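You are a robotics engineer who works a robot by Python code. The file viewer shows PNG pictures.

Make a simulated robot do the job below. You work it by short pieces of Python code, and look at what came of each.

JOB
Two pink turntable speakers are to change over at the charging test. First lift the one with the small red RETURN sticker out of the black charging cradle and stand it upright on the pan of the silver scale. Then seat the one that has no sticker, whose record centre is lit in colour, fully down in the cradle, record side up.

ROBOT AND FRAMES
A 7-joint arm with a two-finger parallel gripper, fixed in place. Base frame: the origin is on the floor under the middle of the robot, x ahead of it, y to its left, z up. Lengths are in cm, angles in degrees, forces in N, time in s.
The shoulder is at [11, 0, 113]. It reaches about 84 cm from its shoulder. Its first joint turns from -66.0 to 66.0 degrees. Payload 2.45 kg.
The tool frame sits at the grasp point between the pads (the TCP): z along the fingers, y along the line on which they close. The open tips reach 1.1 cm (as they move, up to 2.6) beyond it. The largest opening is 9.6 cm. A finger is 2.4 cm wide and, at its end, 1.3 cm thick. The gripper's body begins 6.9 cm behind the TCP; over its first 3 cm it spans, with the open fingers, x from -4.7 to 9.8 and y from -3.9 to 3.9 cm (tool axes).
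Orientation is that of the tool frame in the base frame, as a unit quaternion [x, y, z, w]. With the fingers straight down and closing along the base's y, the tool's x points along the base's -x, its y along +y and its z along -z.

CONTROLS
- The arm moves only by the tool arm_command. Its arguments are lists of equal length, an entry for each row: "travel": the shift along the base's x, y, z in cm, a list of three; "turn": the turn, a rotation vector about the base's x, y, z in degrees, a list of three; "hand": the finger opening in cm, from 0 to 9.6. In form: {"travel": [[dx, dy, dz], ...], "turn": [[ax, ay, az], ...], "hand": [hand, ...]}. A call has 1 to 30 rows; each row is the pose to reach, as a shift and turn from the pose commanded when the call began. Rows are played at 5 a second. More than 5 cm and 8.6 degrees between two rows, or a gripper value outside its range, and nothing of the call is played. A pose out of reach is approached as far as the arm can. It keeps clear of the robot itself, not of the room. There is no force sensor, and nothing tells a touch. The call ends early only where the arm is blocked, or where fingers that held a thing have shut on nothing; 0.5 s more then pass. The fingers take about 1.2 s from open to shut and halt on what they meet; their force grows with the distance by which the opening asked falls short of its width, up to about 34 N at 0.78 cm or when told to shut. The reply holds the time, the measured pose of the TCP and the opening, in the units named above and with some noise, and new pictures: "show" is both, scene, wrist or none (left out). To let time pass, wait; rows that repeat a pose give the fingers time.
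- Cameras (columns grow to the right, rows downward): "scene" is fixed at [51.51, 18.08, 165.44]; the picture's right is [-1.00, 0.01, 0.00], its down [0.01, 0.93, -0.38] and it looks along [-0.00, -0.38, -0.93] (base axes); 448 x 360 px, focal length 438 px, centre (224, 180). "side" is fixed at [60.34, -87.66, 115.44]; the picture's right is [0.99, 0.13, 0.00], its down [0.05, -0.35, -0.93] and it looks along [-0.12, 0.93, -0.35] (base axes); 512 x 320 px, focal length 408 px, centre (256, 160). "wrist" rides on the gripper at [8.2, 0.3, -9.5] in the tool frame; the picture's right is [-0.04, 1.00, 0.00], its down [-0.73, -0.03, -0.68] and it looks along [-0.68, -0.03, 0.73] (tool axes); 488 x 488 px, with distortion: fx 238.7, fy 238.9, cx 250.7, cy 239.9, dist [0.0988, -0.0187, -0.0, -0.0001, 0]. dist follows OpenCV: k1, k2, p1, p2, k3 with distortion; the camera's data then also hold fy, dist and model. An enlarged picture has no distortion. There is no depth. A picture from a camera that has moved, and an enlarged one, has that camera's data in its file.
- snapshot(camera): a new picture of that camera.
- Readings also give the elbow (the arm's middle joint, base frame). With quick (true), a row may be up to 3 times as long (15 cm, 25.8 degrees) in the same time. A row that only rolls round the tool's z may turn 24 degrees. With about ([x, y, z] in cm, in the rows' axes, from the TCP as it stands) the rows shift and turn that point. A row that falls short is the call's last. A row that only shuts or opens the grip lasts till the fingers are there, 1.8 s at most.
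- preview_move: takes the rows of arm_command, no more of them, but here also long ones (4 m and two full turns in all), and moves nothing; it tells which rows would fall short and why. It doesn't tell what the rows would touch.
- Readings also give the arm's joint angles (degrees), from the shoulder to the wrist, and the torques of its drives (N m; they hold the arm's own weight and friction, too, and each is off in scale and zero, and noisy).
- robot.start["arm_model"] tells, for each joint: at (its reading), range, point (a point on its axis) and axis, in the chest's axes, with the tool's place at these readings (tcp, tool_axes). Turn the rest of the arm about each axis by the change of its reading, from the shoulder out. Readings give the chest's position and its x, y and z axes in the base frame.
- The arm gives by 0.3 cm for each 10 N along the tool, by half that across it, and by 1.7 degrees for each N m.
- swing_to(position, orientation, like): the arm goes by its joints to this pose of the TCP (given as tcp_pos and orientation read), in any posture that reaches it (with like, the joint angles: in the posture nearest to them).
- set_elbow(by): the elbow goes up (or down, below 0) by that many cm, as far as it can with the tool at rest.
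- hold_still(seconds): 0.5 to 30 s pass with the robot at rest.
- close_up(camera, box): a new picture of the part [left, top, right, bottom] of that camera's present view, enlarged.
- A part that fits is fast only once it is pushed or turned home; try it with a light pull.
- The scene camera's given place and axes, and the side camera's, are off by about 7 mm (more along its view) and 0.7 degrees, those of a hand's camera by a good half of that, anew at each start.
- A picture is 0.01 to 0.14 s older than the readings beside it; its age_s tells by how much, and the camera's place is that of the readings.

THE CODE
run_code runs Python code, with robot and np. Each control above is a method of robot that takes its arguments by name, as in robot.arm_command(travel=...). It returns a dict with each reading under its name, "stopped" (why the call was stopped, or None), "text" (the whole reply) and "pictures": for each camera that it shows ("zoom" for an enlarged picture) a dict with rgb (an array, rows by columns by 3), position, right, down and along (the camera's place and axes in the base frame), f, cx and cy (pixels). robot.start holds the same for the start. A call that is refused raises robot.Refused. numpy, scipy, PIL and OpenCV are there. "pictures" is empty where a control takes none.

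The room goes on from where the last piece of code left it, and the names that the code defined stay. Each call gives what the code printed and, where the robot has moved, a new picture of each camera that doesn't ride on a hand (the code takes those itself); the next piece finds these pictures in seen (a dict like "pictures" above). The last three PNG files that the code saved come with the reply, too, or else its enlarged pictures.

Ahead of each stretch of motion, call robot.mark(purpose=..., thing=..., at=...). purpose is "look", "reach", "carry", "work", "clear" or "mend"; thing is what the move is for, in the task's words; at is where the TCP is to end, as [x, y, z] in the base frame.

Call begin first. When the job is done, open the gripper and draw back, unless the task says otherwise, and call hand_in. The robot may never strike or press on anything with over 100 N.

Request:
begin()

```text
The code runs in /workdir/runs/start0.
time_s: 0.0
tcp_pos: [33.18, -22.05, 106.15]
orientation: [0.0, 1.0, 0.001, 0.001]
finger_gap: 9.59
joint angles: [44.4, 7.0, -0.5, 122.8, 0.1, 50.2, -44.9]
joint torques: [0.07, -5.17, 0.85, -4.75, -0.04, -0.1, 0.0]
elbow: [15.94, -4.72, 144.61]
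chest position: [10.97, -0.0, 113.02]
chest axes: [[1.0, -0.0002, 0.0], [0.0002, 1.0, 0.0], [0.0, 0.0, 1.0]]
at 0 s; pictures: scene, side
```

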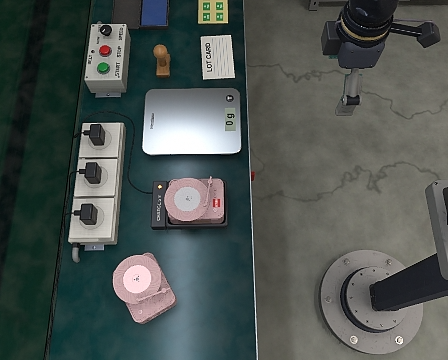

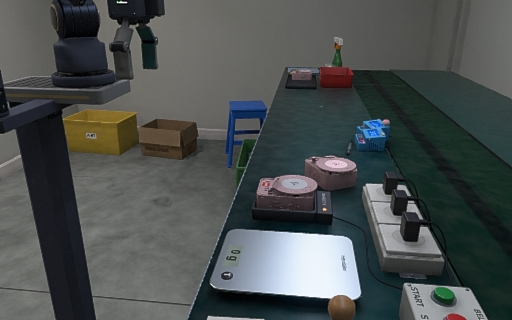

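```python
print(robot.start.keys())
print(robot.start['text'])
print(robot.start['arm_model'])
from PIL import Image
def sv(p,name,scale=1):
    im=Image.fromarray(np.asarray(p['rgb']).astype(np.uint8))
    if scale!=1: im=im.resize((im.width*scale,im.height*scale),Image.LANCZOS)
    im.save(name)
z1=robot.close_up(camera='scene',box=[140,160,240,240])['pictures']['zoom']
z2=robot.close_up(camera='scene',box=[95,245,195,325])['pictures']['zoom']
z3=robot.close_up(camera='side',box=[240,145,368,225])['pictures']['zoom']
for z in (z1,z2,z3): print({k:(v if k!='rgb' else v.shape) for k,v in z.items()})
sv(z1,'z1.png',2);sv(z2,'z2.png',2);sv(z3,'z3.png',2)
```

```text
dict_keys(['stopped', 'text', 'time_s', 'tcp_pos', 'orientation', 'finger_gap', 'joint angles', 'joint torques', 'elbow', 'chest position', 'chest axes', 'pictures', 'arm_model'])
time_s: 0.0
tcp_pos: [33.18, -22.05, 106.15]
orientation: [0.0, 1.0, 0.001, 0.001]
finger_gap: 9.59
joint angles: [44.4, 7.0, -0.5, 122.8, 0.1, 50.2, -44.9]
joint torques: [0.07, -5.17, 0.85, -4.75, -0.04, -0.1, 0.0]
elbow: [15.94, -4.72, 144.61]
chest position: [10.97, -0.0, 113.02]
chest axes: [[1.0, -0.0002, 0.0], [0.0002, 1.0, 0.0], [0.0, 0.0, 1.0]]
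{'at': [44.38, 7.0, -0.52, 122.81, 0.08, 50.18, -44.94], 'range': [[-64.0, 64.0], [-84.0, 118.0], [-147.0, 147.0], [2.0, 147.0], [-164.0, 164.0], [-115.0, 115.0], [-172.0, 172.0]], 'point': [[0.0, 0.0, -11.6], [0.0, 0.0, 0.0], [0.84, -0.82, 9.6], [4.76, -4.7, 31.66], [11.2, -11.12, 27.7], [22.2, -22.1, 14.74], [22.2, -22.1, 8.24]], 'axis': [[0.0, 0.0, -1.0], [0.6995, 0.7147, 0.0], [0.0871, -0.0853, 0.9925], [0.7059, 0.7084, -0.0011], [0.5436, -0.5427, -0.6403], [0.7065, 0.7077, -0.0001], [0.0, -0.0001, -1.0]], 'slides': [False, False, False, False, False, False, False], 'tcp': [22.2, -22.1, -6.92], 'tool_axes': [[-1.0, 0.0001, 0.0], [0.0001, 1.0, -0.0001], [0.0, -0.0001, -1.0]]}
{'position': array([ 51.51,  18.08, 165.44]), 'right': array([-1.    ,  0.0093,  0.    ]), 'down': array([ 0.0086,  0.9269, -0.3751]), 'along': array([-0.0035, -0.3751, -0.927 ]), 'f': 1963.0, 'cx': 376.3, 'cy': 90.4, 'age_s': 0.079, 'rgb': (360, 448, 3)}
{'position': array([ 51.51,  18.08, 165.44]), 'right': array([-1.    ,  0.0093,  0.    ]), 'down': array([ 0.0086,  0.9269, -0.3751]), 'along': array([-0.0035, -0.3751, -0.927 ]), 'f': 1963.0, 'cx': 577.9, 'cy': -290.4, 'age_s': 0.079, 'rgb': (360, 448, 3)}
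{'position': array([ 60.34, -87.66, 115.44]), 'right': array([0.9914, 0.1309, 0.    ]), 'down': array([ 0.0464, -0.3518, -0.9349]), 'along': array([-0.1223,  0.9269, -0.3549]), 'f': 1633.9, 'cx': 64.0, 'cy': 60.0, 'age_s': 0.081, 'rgb': (320, 512, 3)}
at 0 s; pictures: z1.png, z2.png, z3.png
```

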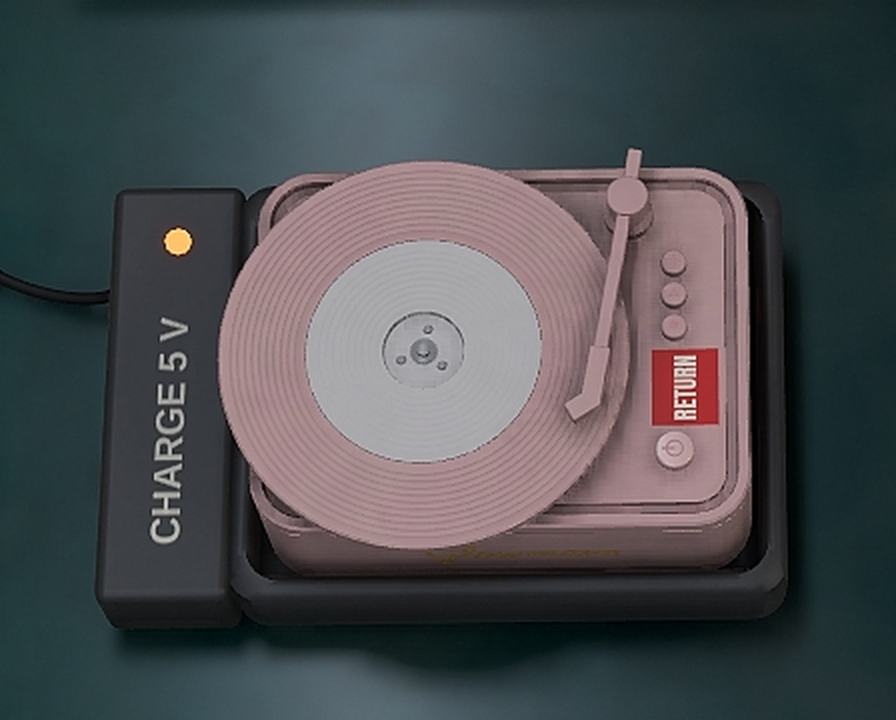

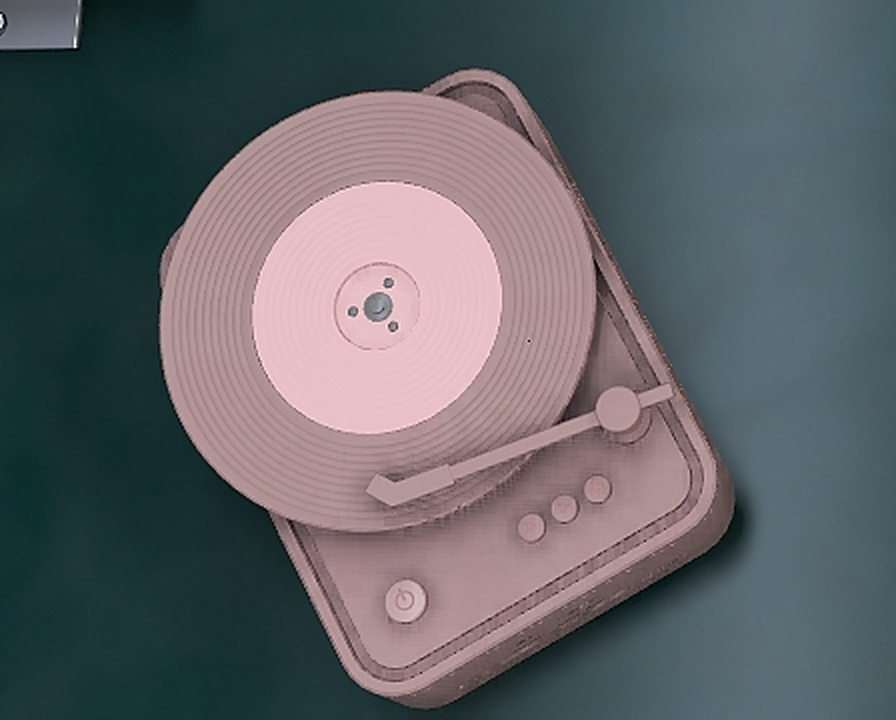

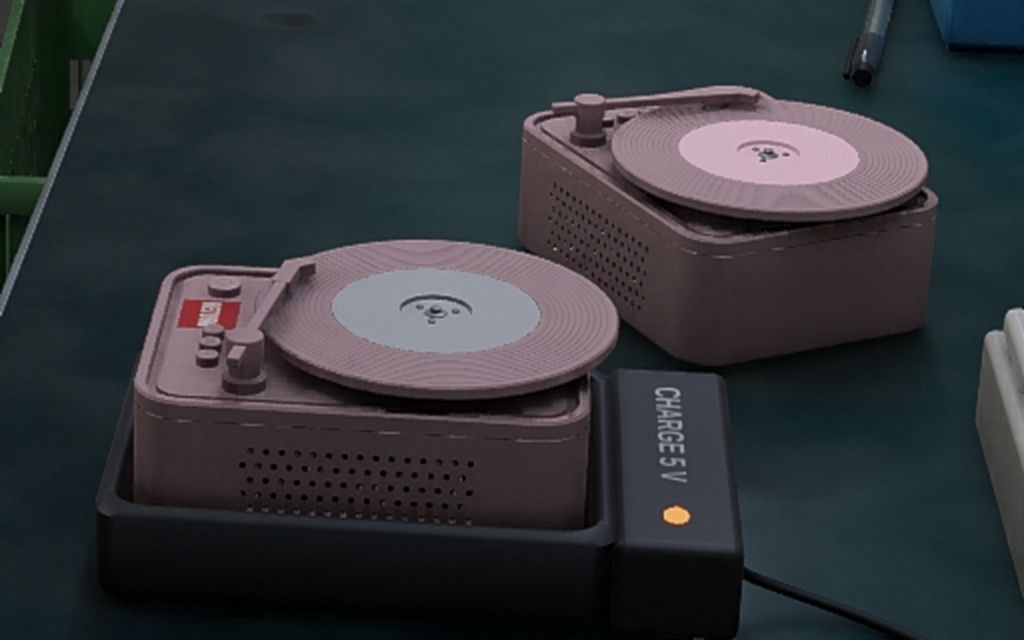

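```python
def ray(p,u,v):
    d=np.array(p['along'])+np.array(p['right'])*(u-p['cx'])/p['f']+np.array(p['down'])*(v-p['cy'])/p['f']
    return np.array(p['position'],float),d/np.linalg.norm(d)
def tri(*obs):
    A=np.zeros((3,3));b=np.zeros(3);R=[]
    for p,u,v in obs:
        o,d=ray(p,u,v);M=np.eye(3)-np.outer(d,d);A+=M;b+=M@o;R.append((o,M))
    x=np.linalg.solve(A,b)
    return x,[float(np.linalg.norm(M@(x-o))) for o,M in R]
def onz(p,u,v,z):
    o,d=ray(p,u,v);return o+d*(z-o[2])/d[2]
def proj(p,X):
    d=np.array(X)-p['position'];w=d@p['along']
    return np.array([p['cx']+p['f']*(d@p['right'])/w,p['cy']+p['f']*(d@p['down'])/w])
np.set_printoptions(precision=2,suppress=True)
for n,a,b in [('A spindle',(z1,423,350),(z3,436,310)),('A pivot',(z1,627,194),(z3,245,335)),('A power',(z1,675,448),(z3,224,283)),('led',(z1,178,241),(z3,677,515)),('A b1',(z1,673,262),(z3,207,354)),
  ('B spindle',(z2,378,307),(z3,767,152)),('B pivot',(z2,617,408),(z3,590,99))]:
    print(n,*tri((a[0],a[1]/2,a[2]/2),(b[0],b[1]/2,b[2]/2)))
z4=robot.close_up(camera='scene',box=[130,75,255,175])['pictures']['zoom']
z5=robot.close_up(camera='side',box=[195,200,375,312])['pictures']['zoom']
w=robot.snapshot(camera='wrist')['pictures']['wrist']
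print({k:(v if k!='rgb' else v.shape) for k,v in w.items()})
sv(z4,'z4.png',2);sv(z5,'z5.png',2);sv(w,'w.png',2)
```

```text
A spindle [ 58.43 -11.77  81.66] [0.2551970243707347, 0.25519702437075137]
A pivot [ 53.87 -15.29  82.27] [0.19851528523949538, 0.1985152852394915]
A power [52.79 -9.58 81.11] [0.21527089625955403, 0.215270896259544]
led [ 64.58 -15.73  78.35] [0.2816666688406062, 0.2816666688406129]
A b1 [ 52.83 -14.06  81.13] [0.2133933434114996, 0.21339334341147592]
B spindle [67.66  4.02 80.34] [0.3720933990651387, 0.37209339906513306]
B pivot [62.42  6.25 80.91] [0.33785903783593146, 0.33785903783593757]
{'position': array([ 24.86, -21.94, 115.59]), 'right': array([0.04, 1.  , 0.  ]), 'down': array([ 0.73, -0.03,  0.68]), 'along': array([ 0.68, -0.03, -0.73]), 'f': 238.7, 'cx': 250.7, 'cy': 239.9, 'fy': 238.9, 'dist': array([ 0.1 , -0.02, -0.  , -0.  ,  0.  ]), 'model': 'radial', 'age_s': 0.091, 'rgb': (488, 488, 3)}
at 0 s; pictures: z4.png, z5.png, w.png
```

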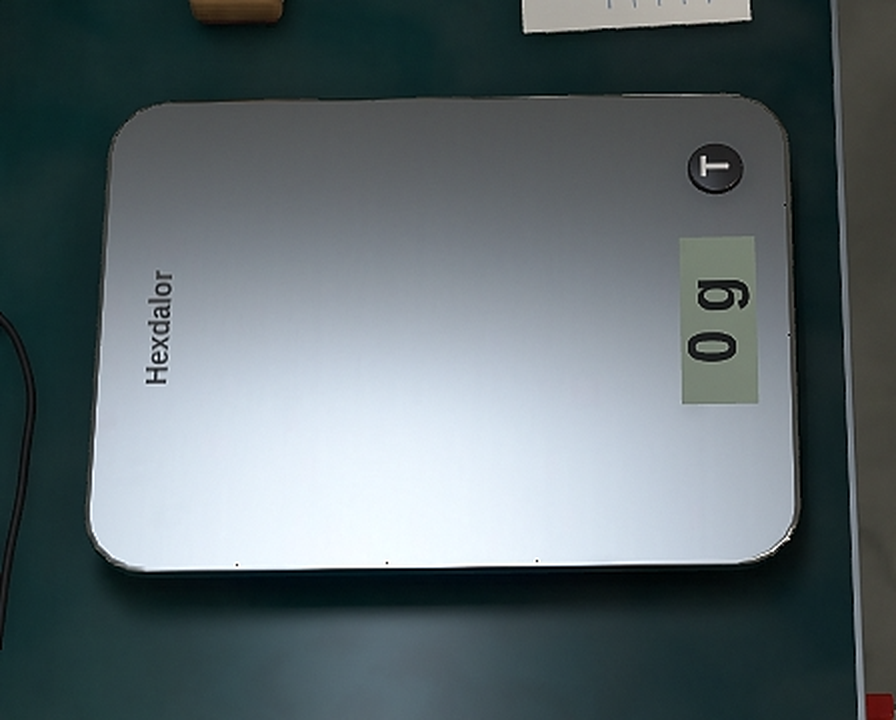

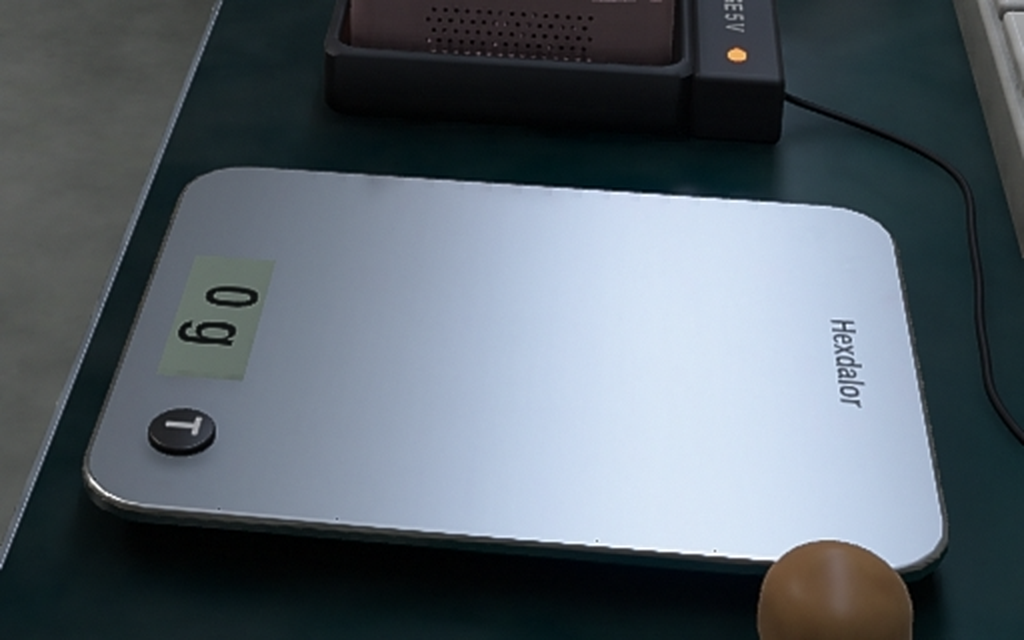

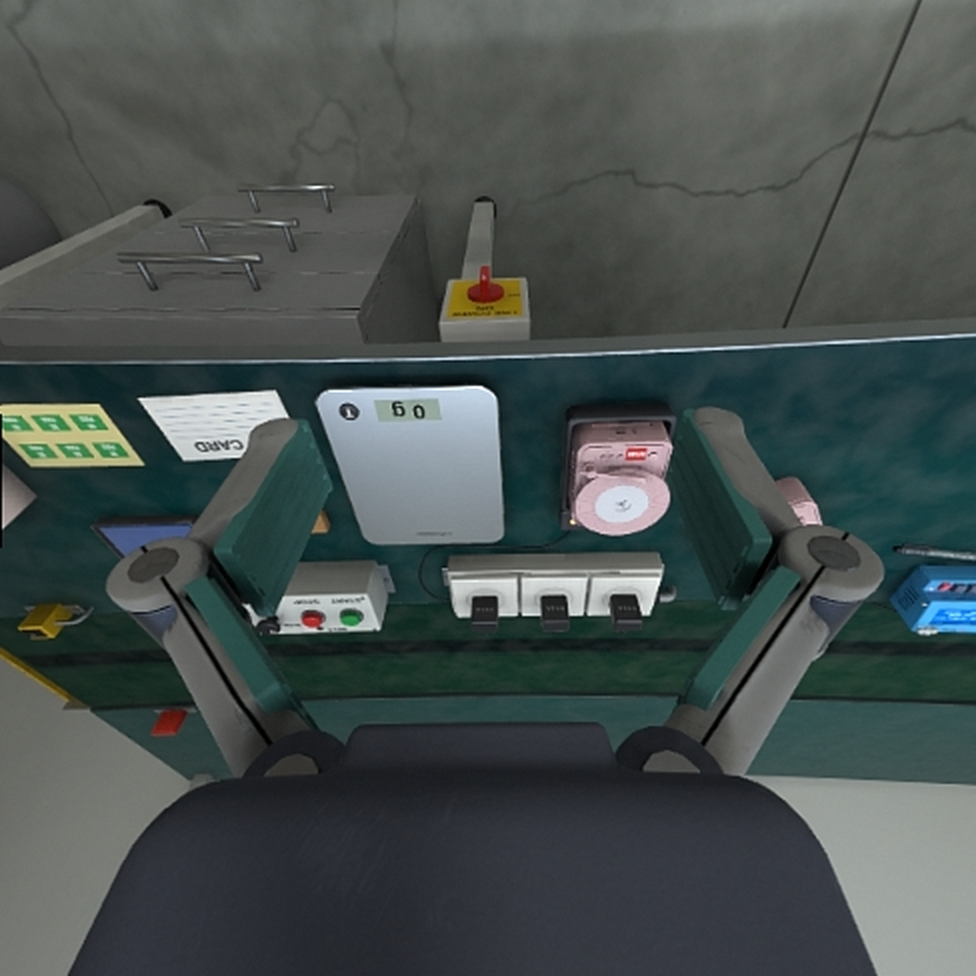

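```python
np.set_printoptions(precision=3,suppress=True)
w1=robot.close_up(camera='wrist',box=[268,193,350,275])['pictures']['zoom']
w2=robot.close_up(camera='wrist',box=[150,180,260,290])['pictures']['zoom']
print({k:(v if k!='rgb' else v.shape) for k,v in w1.items()})
z6=robot.close_up(camera='side',box=[248,170,336,225])['pictures']['zoom']
sv(w1,'w1.png',2);sv(w2,'w2.png',2);sv(z6,'z6.png',2)
```

```text
{'position': array([ 24.86, -21.94, 115.59]), 'right': array([0.043, 0.999, 0.001]), 'down': array([ 0.733, -0.032,  0.68 ]), 'along': array([ 0.679, -0.029, -0.734]), 'f': 1427.6, 'cx': -99.8, 'cy': 278.9, 'age_s': 0.091, 'rgb': (488, 488, 3)}
at 0 s; pictures: w1.png, w2.png, z6.png
```

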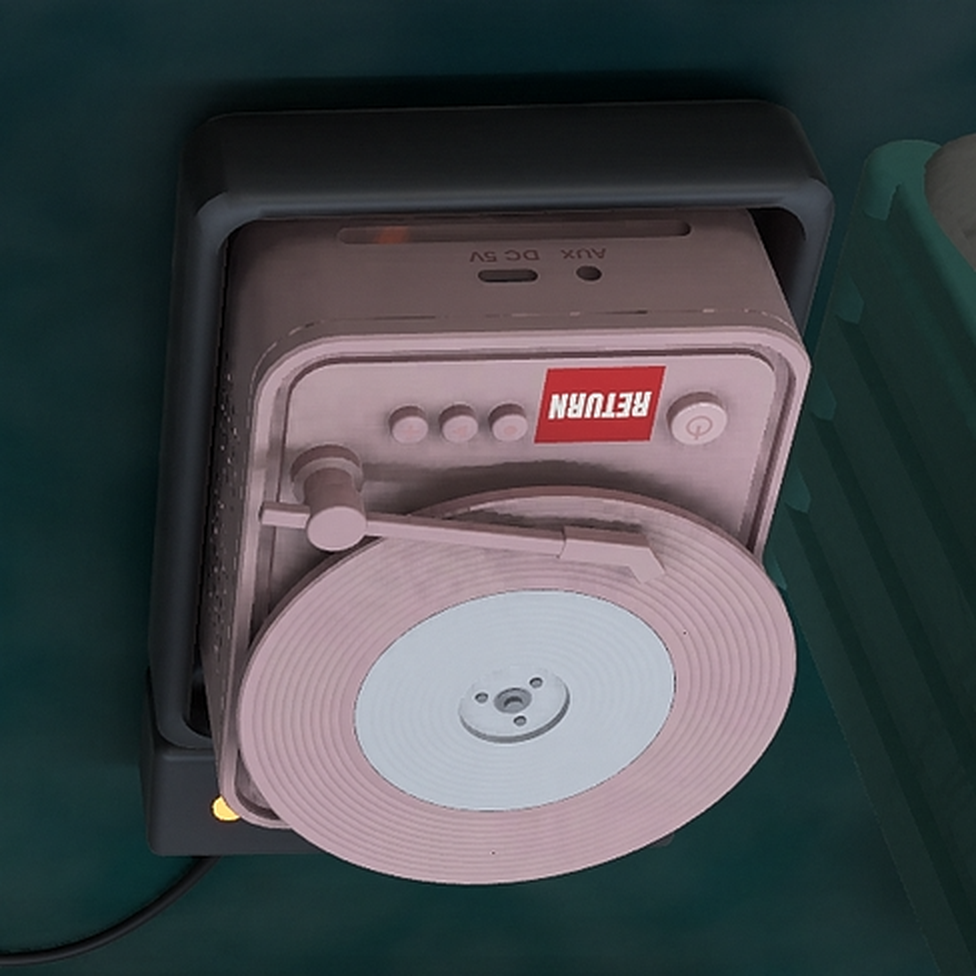

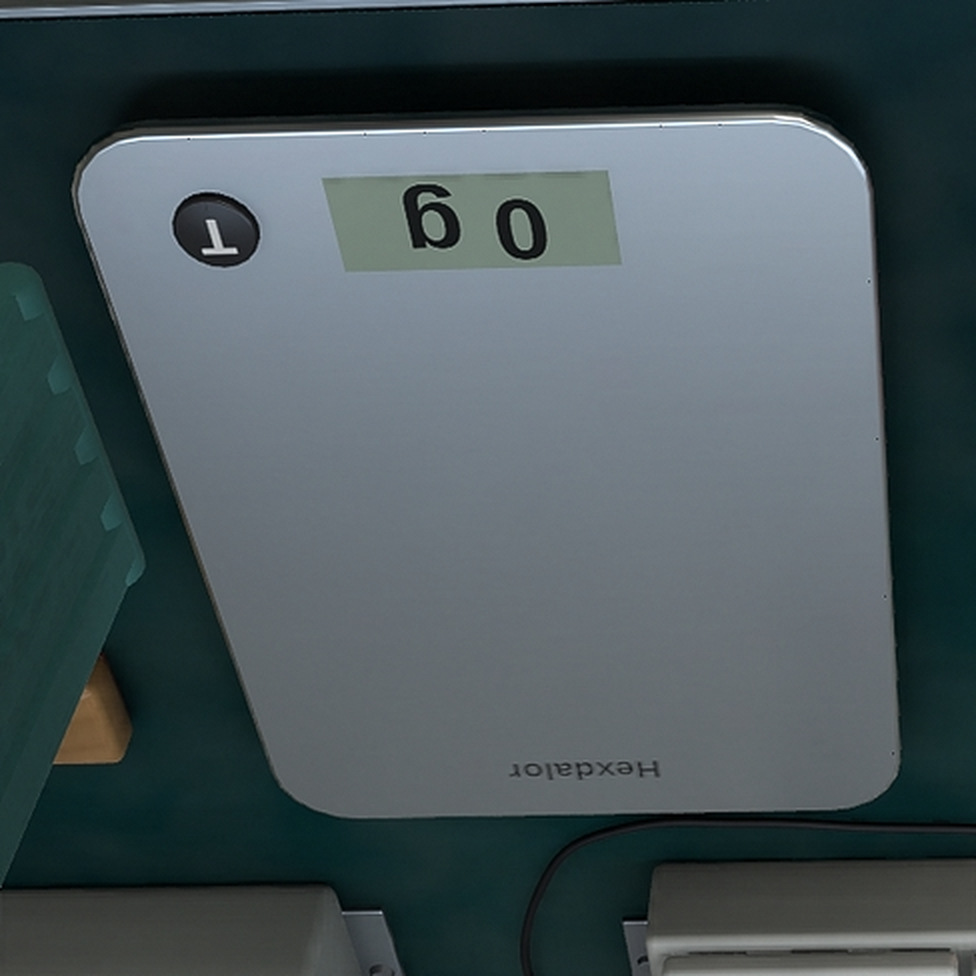

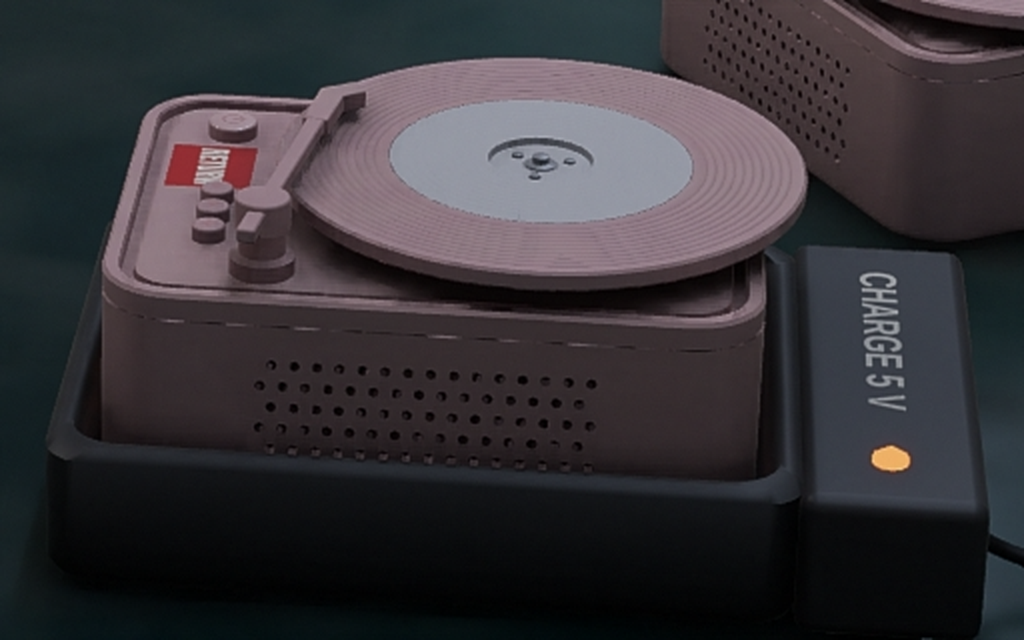

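```python
g1=robot.close_up(camera='scene',box=[310,60,385,120])['pictures']['zoom']
g2=robot.close_up(camera='side',box=[85,20,197,90])['pictures']['zoom']
from PIL import ImageDraw
def svm(p,name,pts,scale=2,lines=[]):
    im=Image.fromarray(np.asarray(p['rgb']).astype(np.uint8)); im=im.resize((im.width*scale,im.height*scale),Image.LANCZOS)
    d=ImageDraw.Draw(im)
    for X in pts:
        u,v=proj(p,X)*scale; d.ellipse([u-2,v-2,u+2,v+2],fill=(255,255,0))
    for L in lines:
        d.line([tuple(proj(p,X)*scale) for X in L],fill=(0,255,255),width=1)
    im.save(name)
t=np.array([33.18,-22.05,106.15])
pts=[t+[dx,dy,-1.1] for dx in(-1.2,1.2) for dy in (-4.8,4.8)]
svm(g1,'g1.png',pts);svm(g2,'g2.png',pts)
z7=robot.close_up(camera='side',box=[288,144,376,199])['pictures']['zoom']
sv(z7,'z7.png',2)
```

```text
at 0 s; pictures: g1.png, g2.png, z7.png
```

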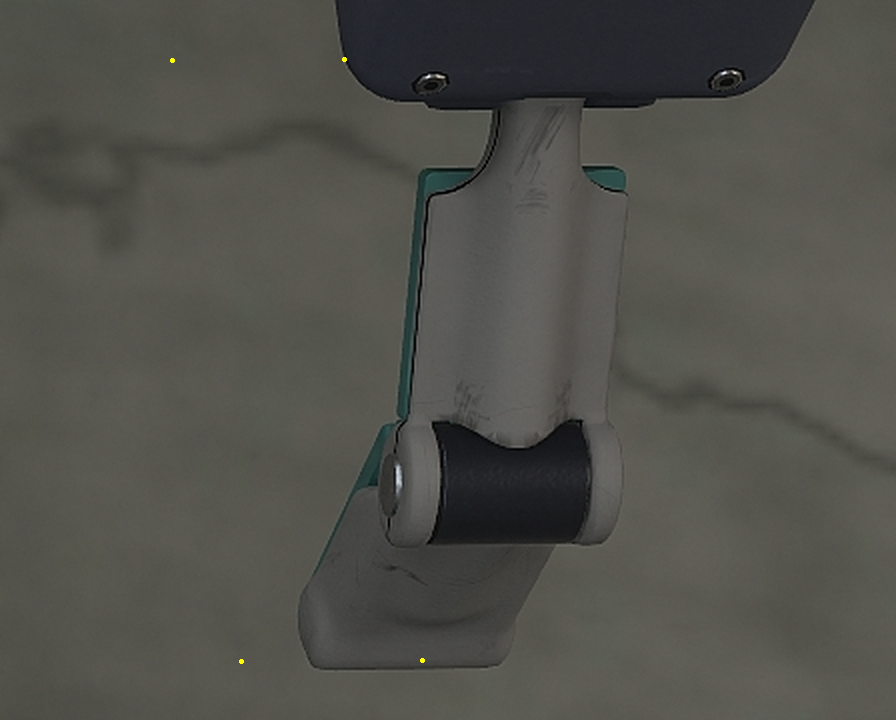

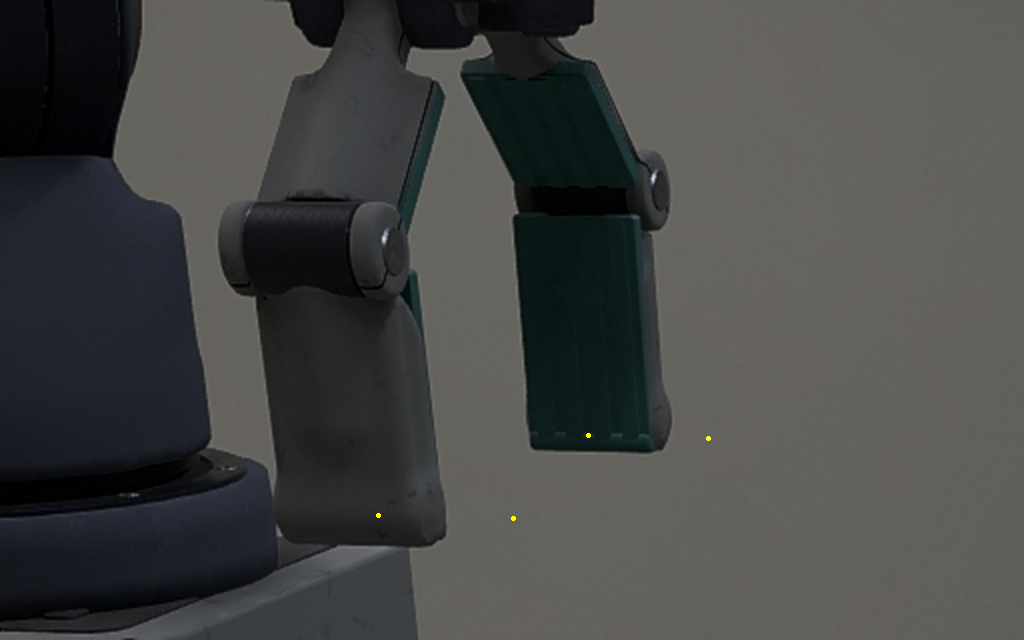

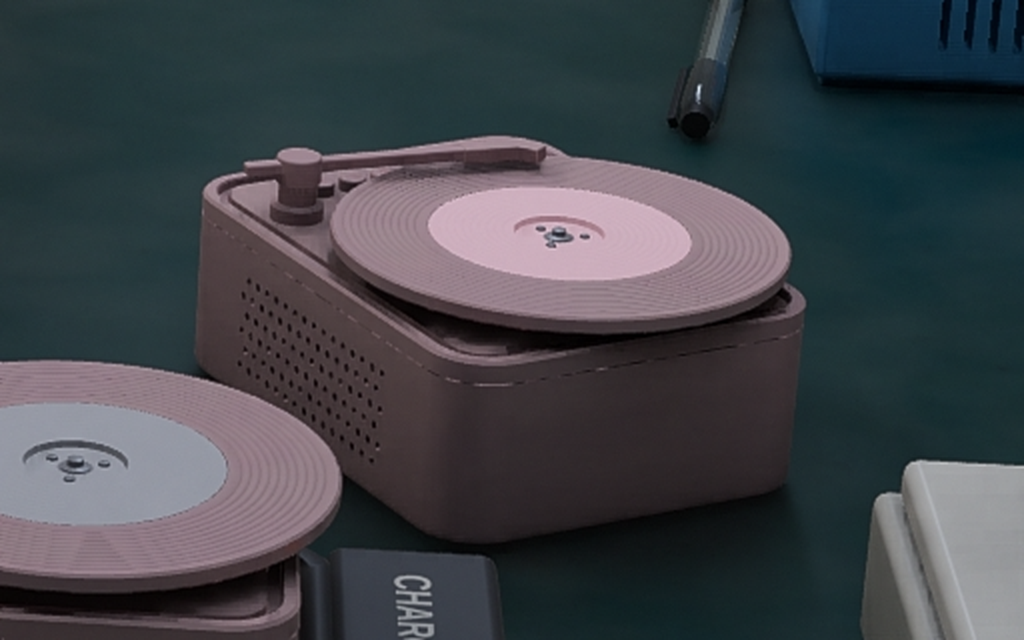

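```python
from scipy.spatial.transform import Rotation as Rot
from scipy.optimize import least_squares
def tag(p,cam,st=None):
    p['cam']=cam
    if cam=='wrist': p['Rt']=Rot.from_quat(st['orientation']).as_matrix(); p['tcp']=np.array(st['tcp_pos'],float)
    return p
for p in (z1,z2,z4,g1): tag(p,'scene')
for p in (z3,z5,z6,z7,g2): tag(p,'side')
for p in (w1,w2): tag(p,'wrist',robot.start)
CI={'scene':0,'side':1,'wrist':2}
def corr(p,c=None):
    c=CAL if c is None else c
    k=CI[p['cam']];dt=c[6*k:6*k+3];dr=np.radians(c[6*k+3:6*k+6])
    if k==2: dt=p['Rt']@dt;dr=p['Rt']@dr
    R=Rot.from_rotvec(dr).as_matrix()
    q=dict(p);q['position']=p['position']+dt
    for a in('right','down','along'): q[a]=R@p[a]
    return q
OBS={
'Asp':[(z1,423,350),(z6,541,158),(w1,513,701)],
'Apiv':[(z1,627,194),(z6,263,197),(w1,335,528)],
'Apow':[(z1,675,448),(z6,233,120),(w1,698,425)],
'Ab1':[(z1,673,262),(z6,208,223),(w1,408,429)],
'Ab3':[(z1,673,326),(z6,217,189),(w1,510,428)],
'led':[(z1,178,241),(z6,890,458),(w1,229,808)],
'st1':[(z1,652,350),(w1,534,443)],
'st2':[(z1,718,349),(w1,547,369),(z6,164,185)],
'st3':[(z1,719,424),(w1,665,366),(z6,174,144)],
'st4':[(z1,652,425),(w1,651,441),(z6,256,146)],
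'l1':[(z4,679,238),(z5,243,380),(w2,345,271)],
'l2':[(z4,754,236),(z5,158,375),(w2,322,178)],
'l3':[(z4,758,403),(z5,196,256),(w2,608,170)],
'l4':[(z4,682,404),(z5,275,260),(w2,622,264)],
'Bsp':[(z2,378,307),(z7,559,231)],
'Bpiv':[(z2,617,408),(z7,299,155)],
}
FIX=[(g2,531,449,t+[-1.2,4.8,-1.1],0.1),(g2,653,452,t+[1.2,4.8,-1.1],0.1),(g2,446,535,t+[1.2,-4.8,-1.1],0.2),(g1,406,668,t+[0,5.9,-0.9],0.25)]
def bundle(OBS,FIX,verbose=True):
    names=list(OBS)
    X0=np.array([tri(*[(p,u/2,v/2) for p,u,v in OBS[n]])[0] for n in names])
    sig=np.array([.7,.7,1.0,.5,.5,.5,.7,1.0,.7,.5,.5,.5,.3,.3,.3,.3,.3,.3])
    def res(x):
        c=x[:18];X=x[18:].reshape(-1,3);r=list(c/sig);cache={}
        def cp(p):
            if id(p) not in cache: cache[id(p)]=corr(p,c)
            return cache[id(p)]
        for n,P in zip(names,X):
            for p,u,v in OBS[n]:
                q=cp(p);dist=(P-q['position'])@q['along']
                r+=list((proj(q,P)-[u/2,v/2])*dist/q['f']/0.04)
        for p,u,v,P,s in FIX:
            q=cp(p);dist=(P-q['position'])@q['along']
            r+=list((proj(q,P)-[u/2,v/2])*dist/q['f']/s)
        return np.array(r)
    s=least_squares(res,np.r_[np.zeros(18),X0.ravel()])
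    cov=np.linalg.inv(s.jac.T@s.jac);sd=np.sqrt(np.diag(cov))
    PT=dict(zip(names,s.x[18:].reshape(-1,3)))
    if verbose:
        print(s.x[:18].reshape(3,6),'rms',np.sqrt(np.mean(s.fun[18:]**2)),'max',np.abs(s.fun[18:]).max(), 'fix',s.fun[-2*len(FIX):])
        for i,n in enumerate(names): print(n,PT[n],sd[18+3*i:21+3*i])
    return s.x[:18],PT
CAL,PT=bundle(OBS,FIX)
```

```text
[[ 0.427 -0.054 -0.65   0.201 -0.332 -0.286]
 [ 0.289  0.025 -0.019  0.321 -0.277 -0.569]
 [ 0.139  0.113  0.132  0.168  0.149 -0.364]] rms 0.2633547375829092 max 0.8858046208473667 fix [ 0.06   0.134 -0.381  0.1    0.601 -0.201 -0.023  0.357]
Asp [ 59.358 -11.211  81.903] [0.254 0.261 0.263]
Apiv [ 54.787 -14.675  82.457] [0.223 0.245 0.249]
Apow [53.771 -9.    81.388] [0.222 0.258 0.257]
Ab1 [ 53.766 -13.459  81.344] [0.22  0.247 0.255]
Ab3 [ 53.782 -11.903  81.325] [0.22  0.25  0.256]
led [ 65.481 -15.208  78.56 ] [0.301 0.274 0.3  ]
st1 [ 54.273 -11.413  81.138] [0.226 0.253 0.264]
st2 [ 52.787 -11.418  81.119] [0.215 0.25  0.255]
st3 [52.778 -9.626 81.133] [0.216 0.255 0.256]
st4 [54.264 -9.609 81.173] [0.225 0.257 0.259]
l1 [ 51.512 -34.683  77.644] [0.223 0.276 0.295]
l2 [ 49.136 -34.7    77.619] [0.211 0.272 0.292]
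l3 [ 49.125 -28.674  77.633] [0.206 0.253 0.283]
l4 [ 51.501 -28.659  77.674] [0.218 0.257 0.286]
Bsp [68.698  4.337 80.778] [0.334 0.341 0.32 ]
Bpiv [63.46   6.586 81.352] [0.299 0.343 0.308]
at 0 s; pictures: none, as the robot has not moved
```

```python
import cv2
def ortho(p,name,c,z,yaw=0,half=8,ppc=60,gain=1.0,grid=True):
    q=corr(p);n=int(2*half*ppc)
    a=(np.arange(n)+.5)/ppc-half
    U,V=np.meshgrid(a,-a);cs,sn=np.cos(np.radians(yaw)),np.sin(np.radians(yaw))
    X=np.stack([c[0]+cs*U-sn*V,c[1]+sn*U+cs*V,np.full_like(U,z)],-1)-q['position']
    w_=X@q['along'];mu=q['cx']+q['f']*(X@q['right'])/w_-.5;mv=q['cy']+q['f']*(X@q['down'])/w_-.5
    im=cv2.remap(np.asarray(p['rgb']).astype(np.uint8),mu.astype(np.float32),mv.astype(np.float32),cv2.INTER_CUBIC)
    im=(255*(im/255.)**(1/gain)).astype(np.uint8)
    if name is None: return im
    I=Image.fromarray(im);d=ImageDraw.Draw(I)
    if grid:
      for i in range(-int(half),int(half)+1):
        d.text(((i+half)*ppc+2,2),str(i),fill=(255,255,0));d.text((2,(half-i)*ppc+2),str(i),fill=(255,255,0))
        for j in range(-int(half),int(half)+1):
            x,y=(i+half)*ppc,(half-j)*ppc
            d.line([x-3,y,x+3,y],fill=(255,255,0));d.line([x,y-3,x,y+3],fill=(255,255,0))
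    I.save(name)
ortho(z1,'oA.png',[57.5,-12],81.2,gain=1.5)
ortho(w1,'oAw.png',[57.5,-12],81.2,gain=1.5)
dA=PT['Asp']-PT['Apiv'];dB=PT['Bsp']-PT['Bpiv']
yawB=np.degrees(np.arctan2(dB[1],dB[0])-np.arctan2(dA[1],dA[0]));print(yawB)
def Rz(a): return Rot.from_euler('z',a,degrees=True).as_matrix()
cB=PT['Bsp']+Rz(yawB)@(np.array([57.5,-12,81.2])-PT['Asp']);print(cB)
ortho(z2,'oB.png',cB,cB[2],yaw=yawB,gain=1.5)
```

```text
-60.39074988405264
[67.094  5.563 80.075]
at 0 s; pictures: oA.png, oAw.png, oB.png
```

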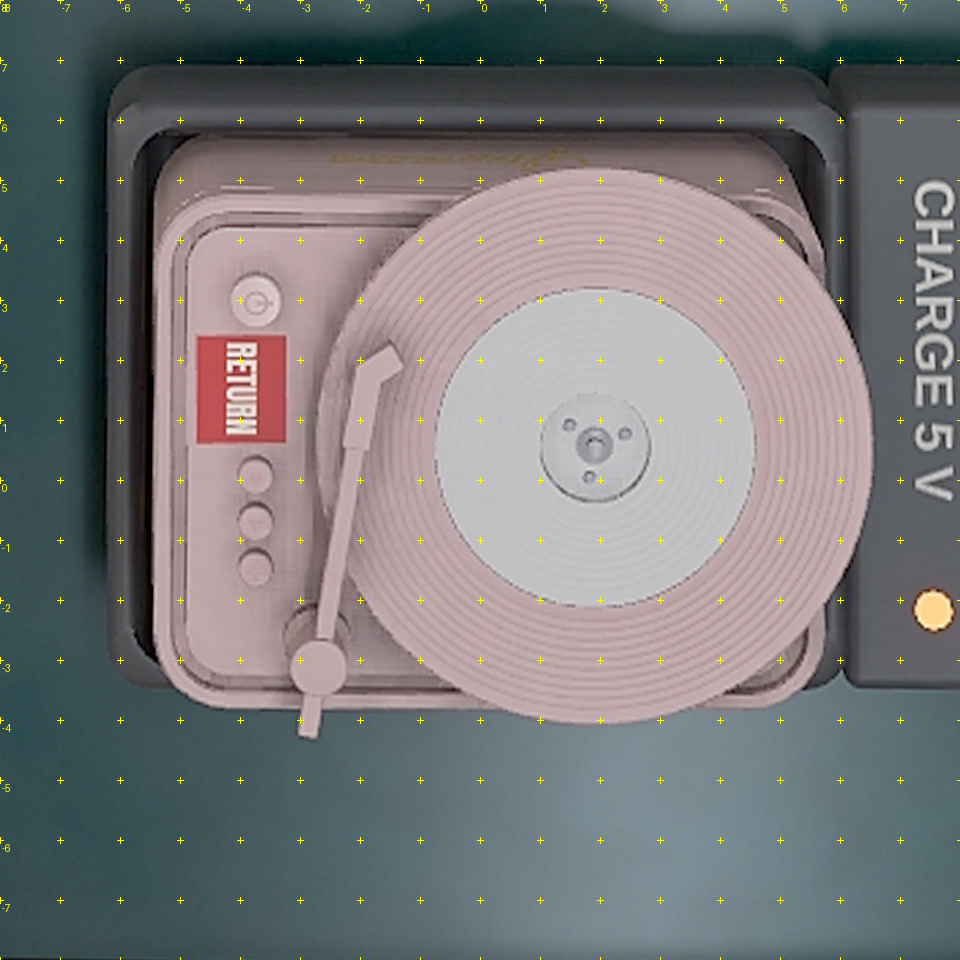

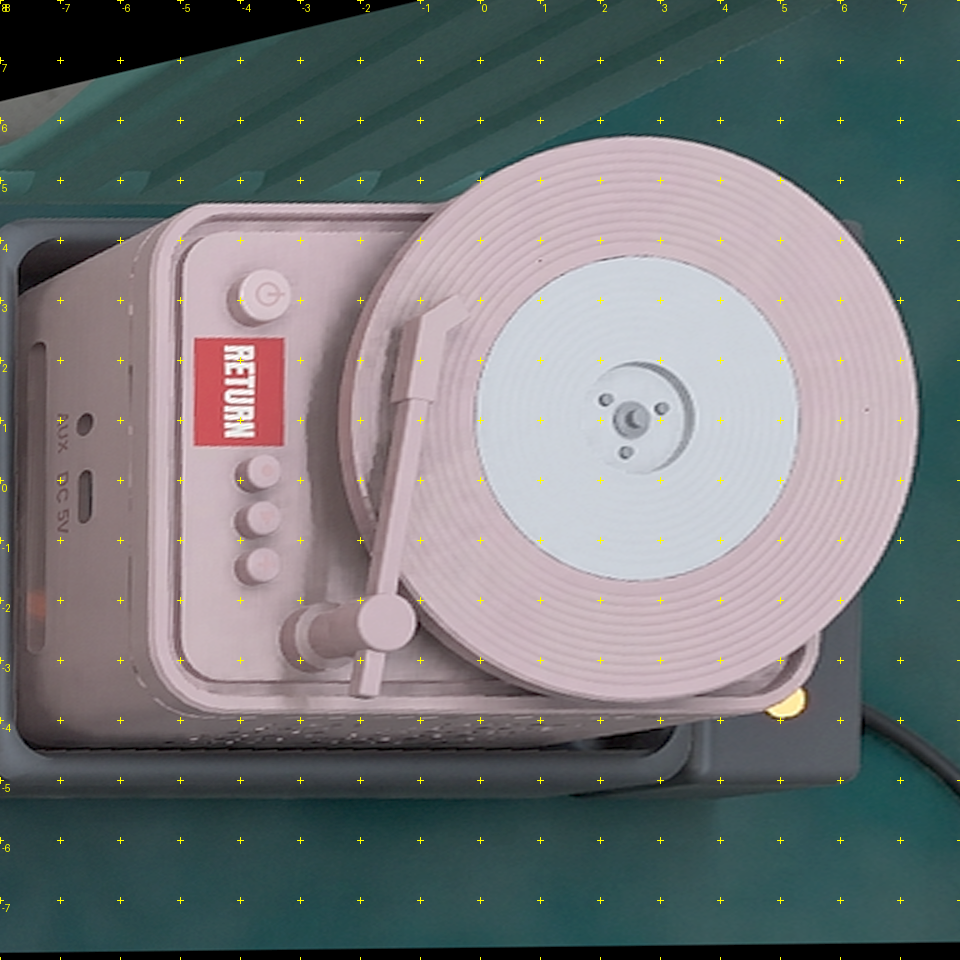

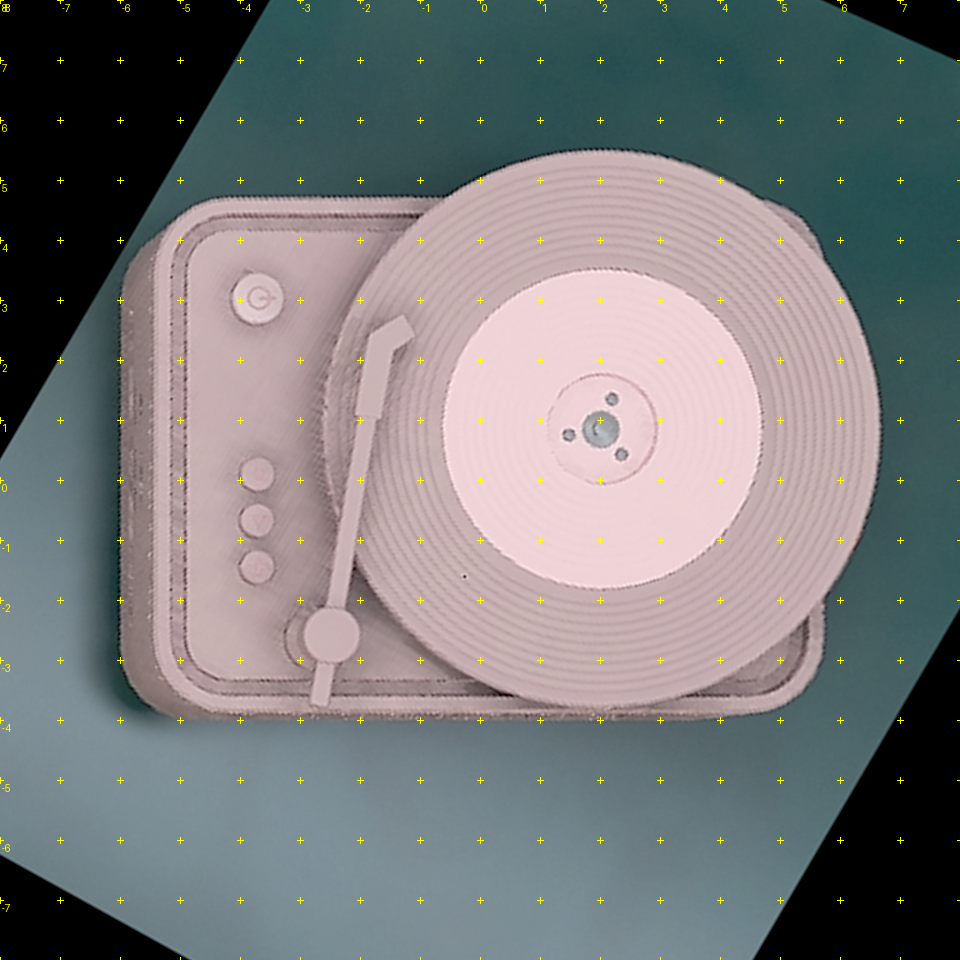

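```python
def plane(p,name,c,eu,ev,half=(8,5),ppc=60,gain=1.0):
    q=corr(p);nu,nv=int(2*half[0]*ppc),int(2*half[1]*ppc)
    U,V=np.meshgrid((np.arange(nu)+.5)/ppc-half[0],half[1]-(np.arange(nv)+.5)/ppc)
    X=np.array(c)+U[...,None]*np.array(eu)+V[...,None]*np.array(ev)-q['position']
    w_=X@q['along'];mu=q['cx']+q['f']*(X@q['right'])/w_-.5;mv=q['cy']+q['f']*(X@q['down'])/w_-.5
    im=cv2.remap(np.asarray(p['rgb']).astype(np.uint8),mu.astype(np.float32),mv.astype(np.float32),cv2.INTER_CUBIC)
    im=(255*(im/255.)**(1/gain)).astype(np.uint8)
    I=Image.fromarray(im);d=ImageDraw.Draw(I)
    for i in range(-half[0],half[0]+1):
        d.text(((i+half[0])*ppc+2,2),str(i),fill=(255,255,0))
        for j in range(-half[1],half[1]+1):
            d.text((2,(half[1]-j)*ppc+2),str(j),fill=(255,255,0))
            x,y=(i+half[0])*ppc,(half[1]-j)*ppc
            d.line([x-3,y,x+3,y],fill=(255,255,0));d.line([x,y-3,x,y+3],fill=(255,255,0))
    I.save(name)
plane(z7,'pB.png',np.r_[cB[:2],79]+Rz(yawB)@[0,-3.85,0],Rz(yawB)[:,0],[0,0,1],gain=2)
plane(z6,'pA.png',[57.5,-15.85,79],[1,0,0],[0,0,1],gain=2)
plane(z6,'pC.png',[57.5,-16.7,79],[1,0,0],[0,0,1],gain=2.3)
```

```text
at 0 s; pictures: pB.png, pA.png, pC.png
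```

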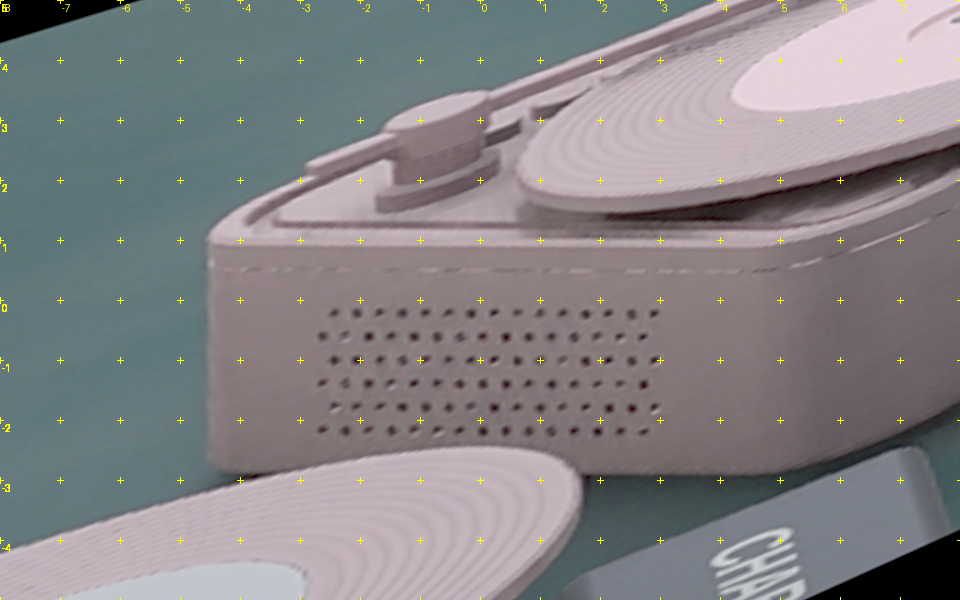

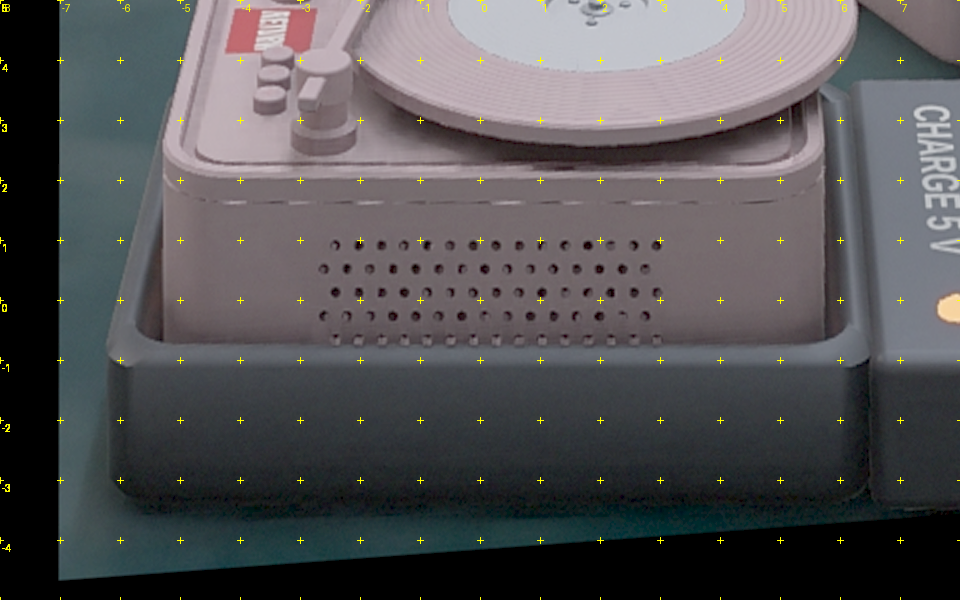

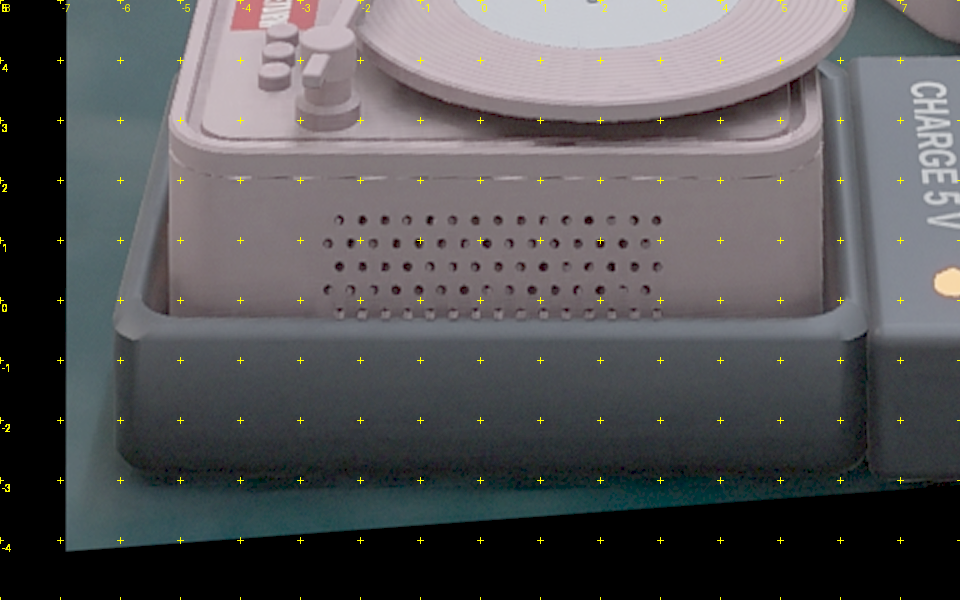

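```python
ortho(z1,'oC.png',[57.65,-11.56],78.6,gain=2.2)
ortho(w1,'oCw.png',[57.65,-11.56],78.6,gain=2.2)
ortho(z4,'oS.png',[59,-31.7],77.65,half=13,ppc=36,gain=1.2)
```

```text
at 0 s; pictures: oC.png, oCw.png, oS.png
```

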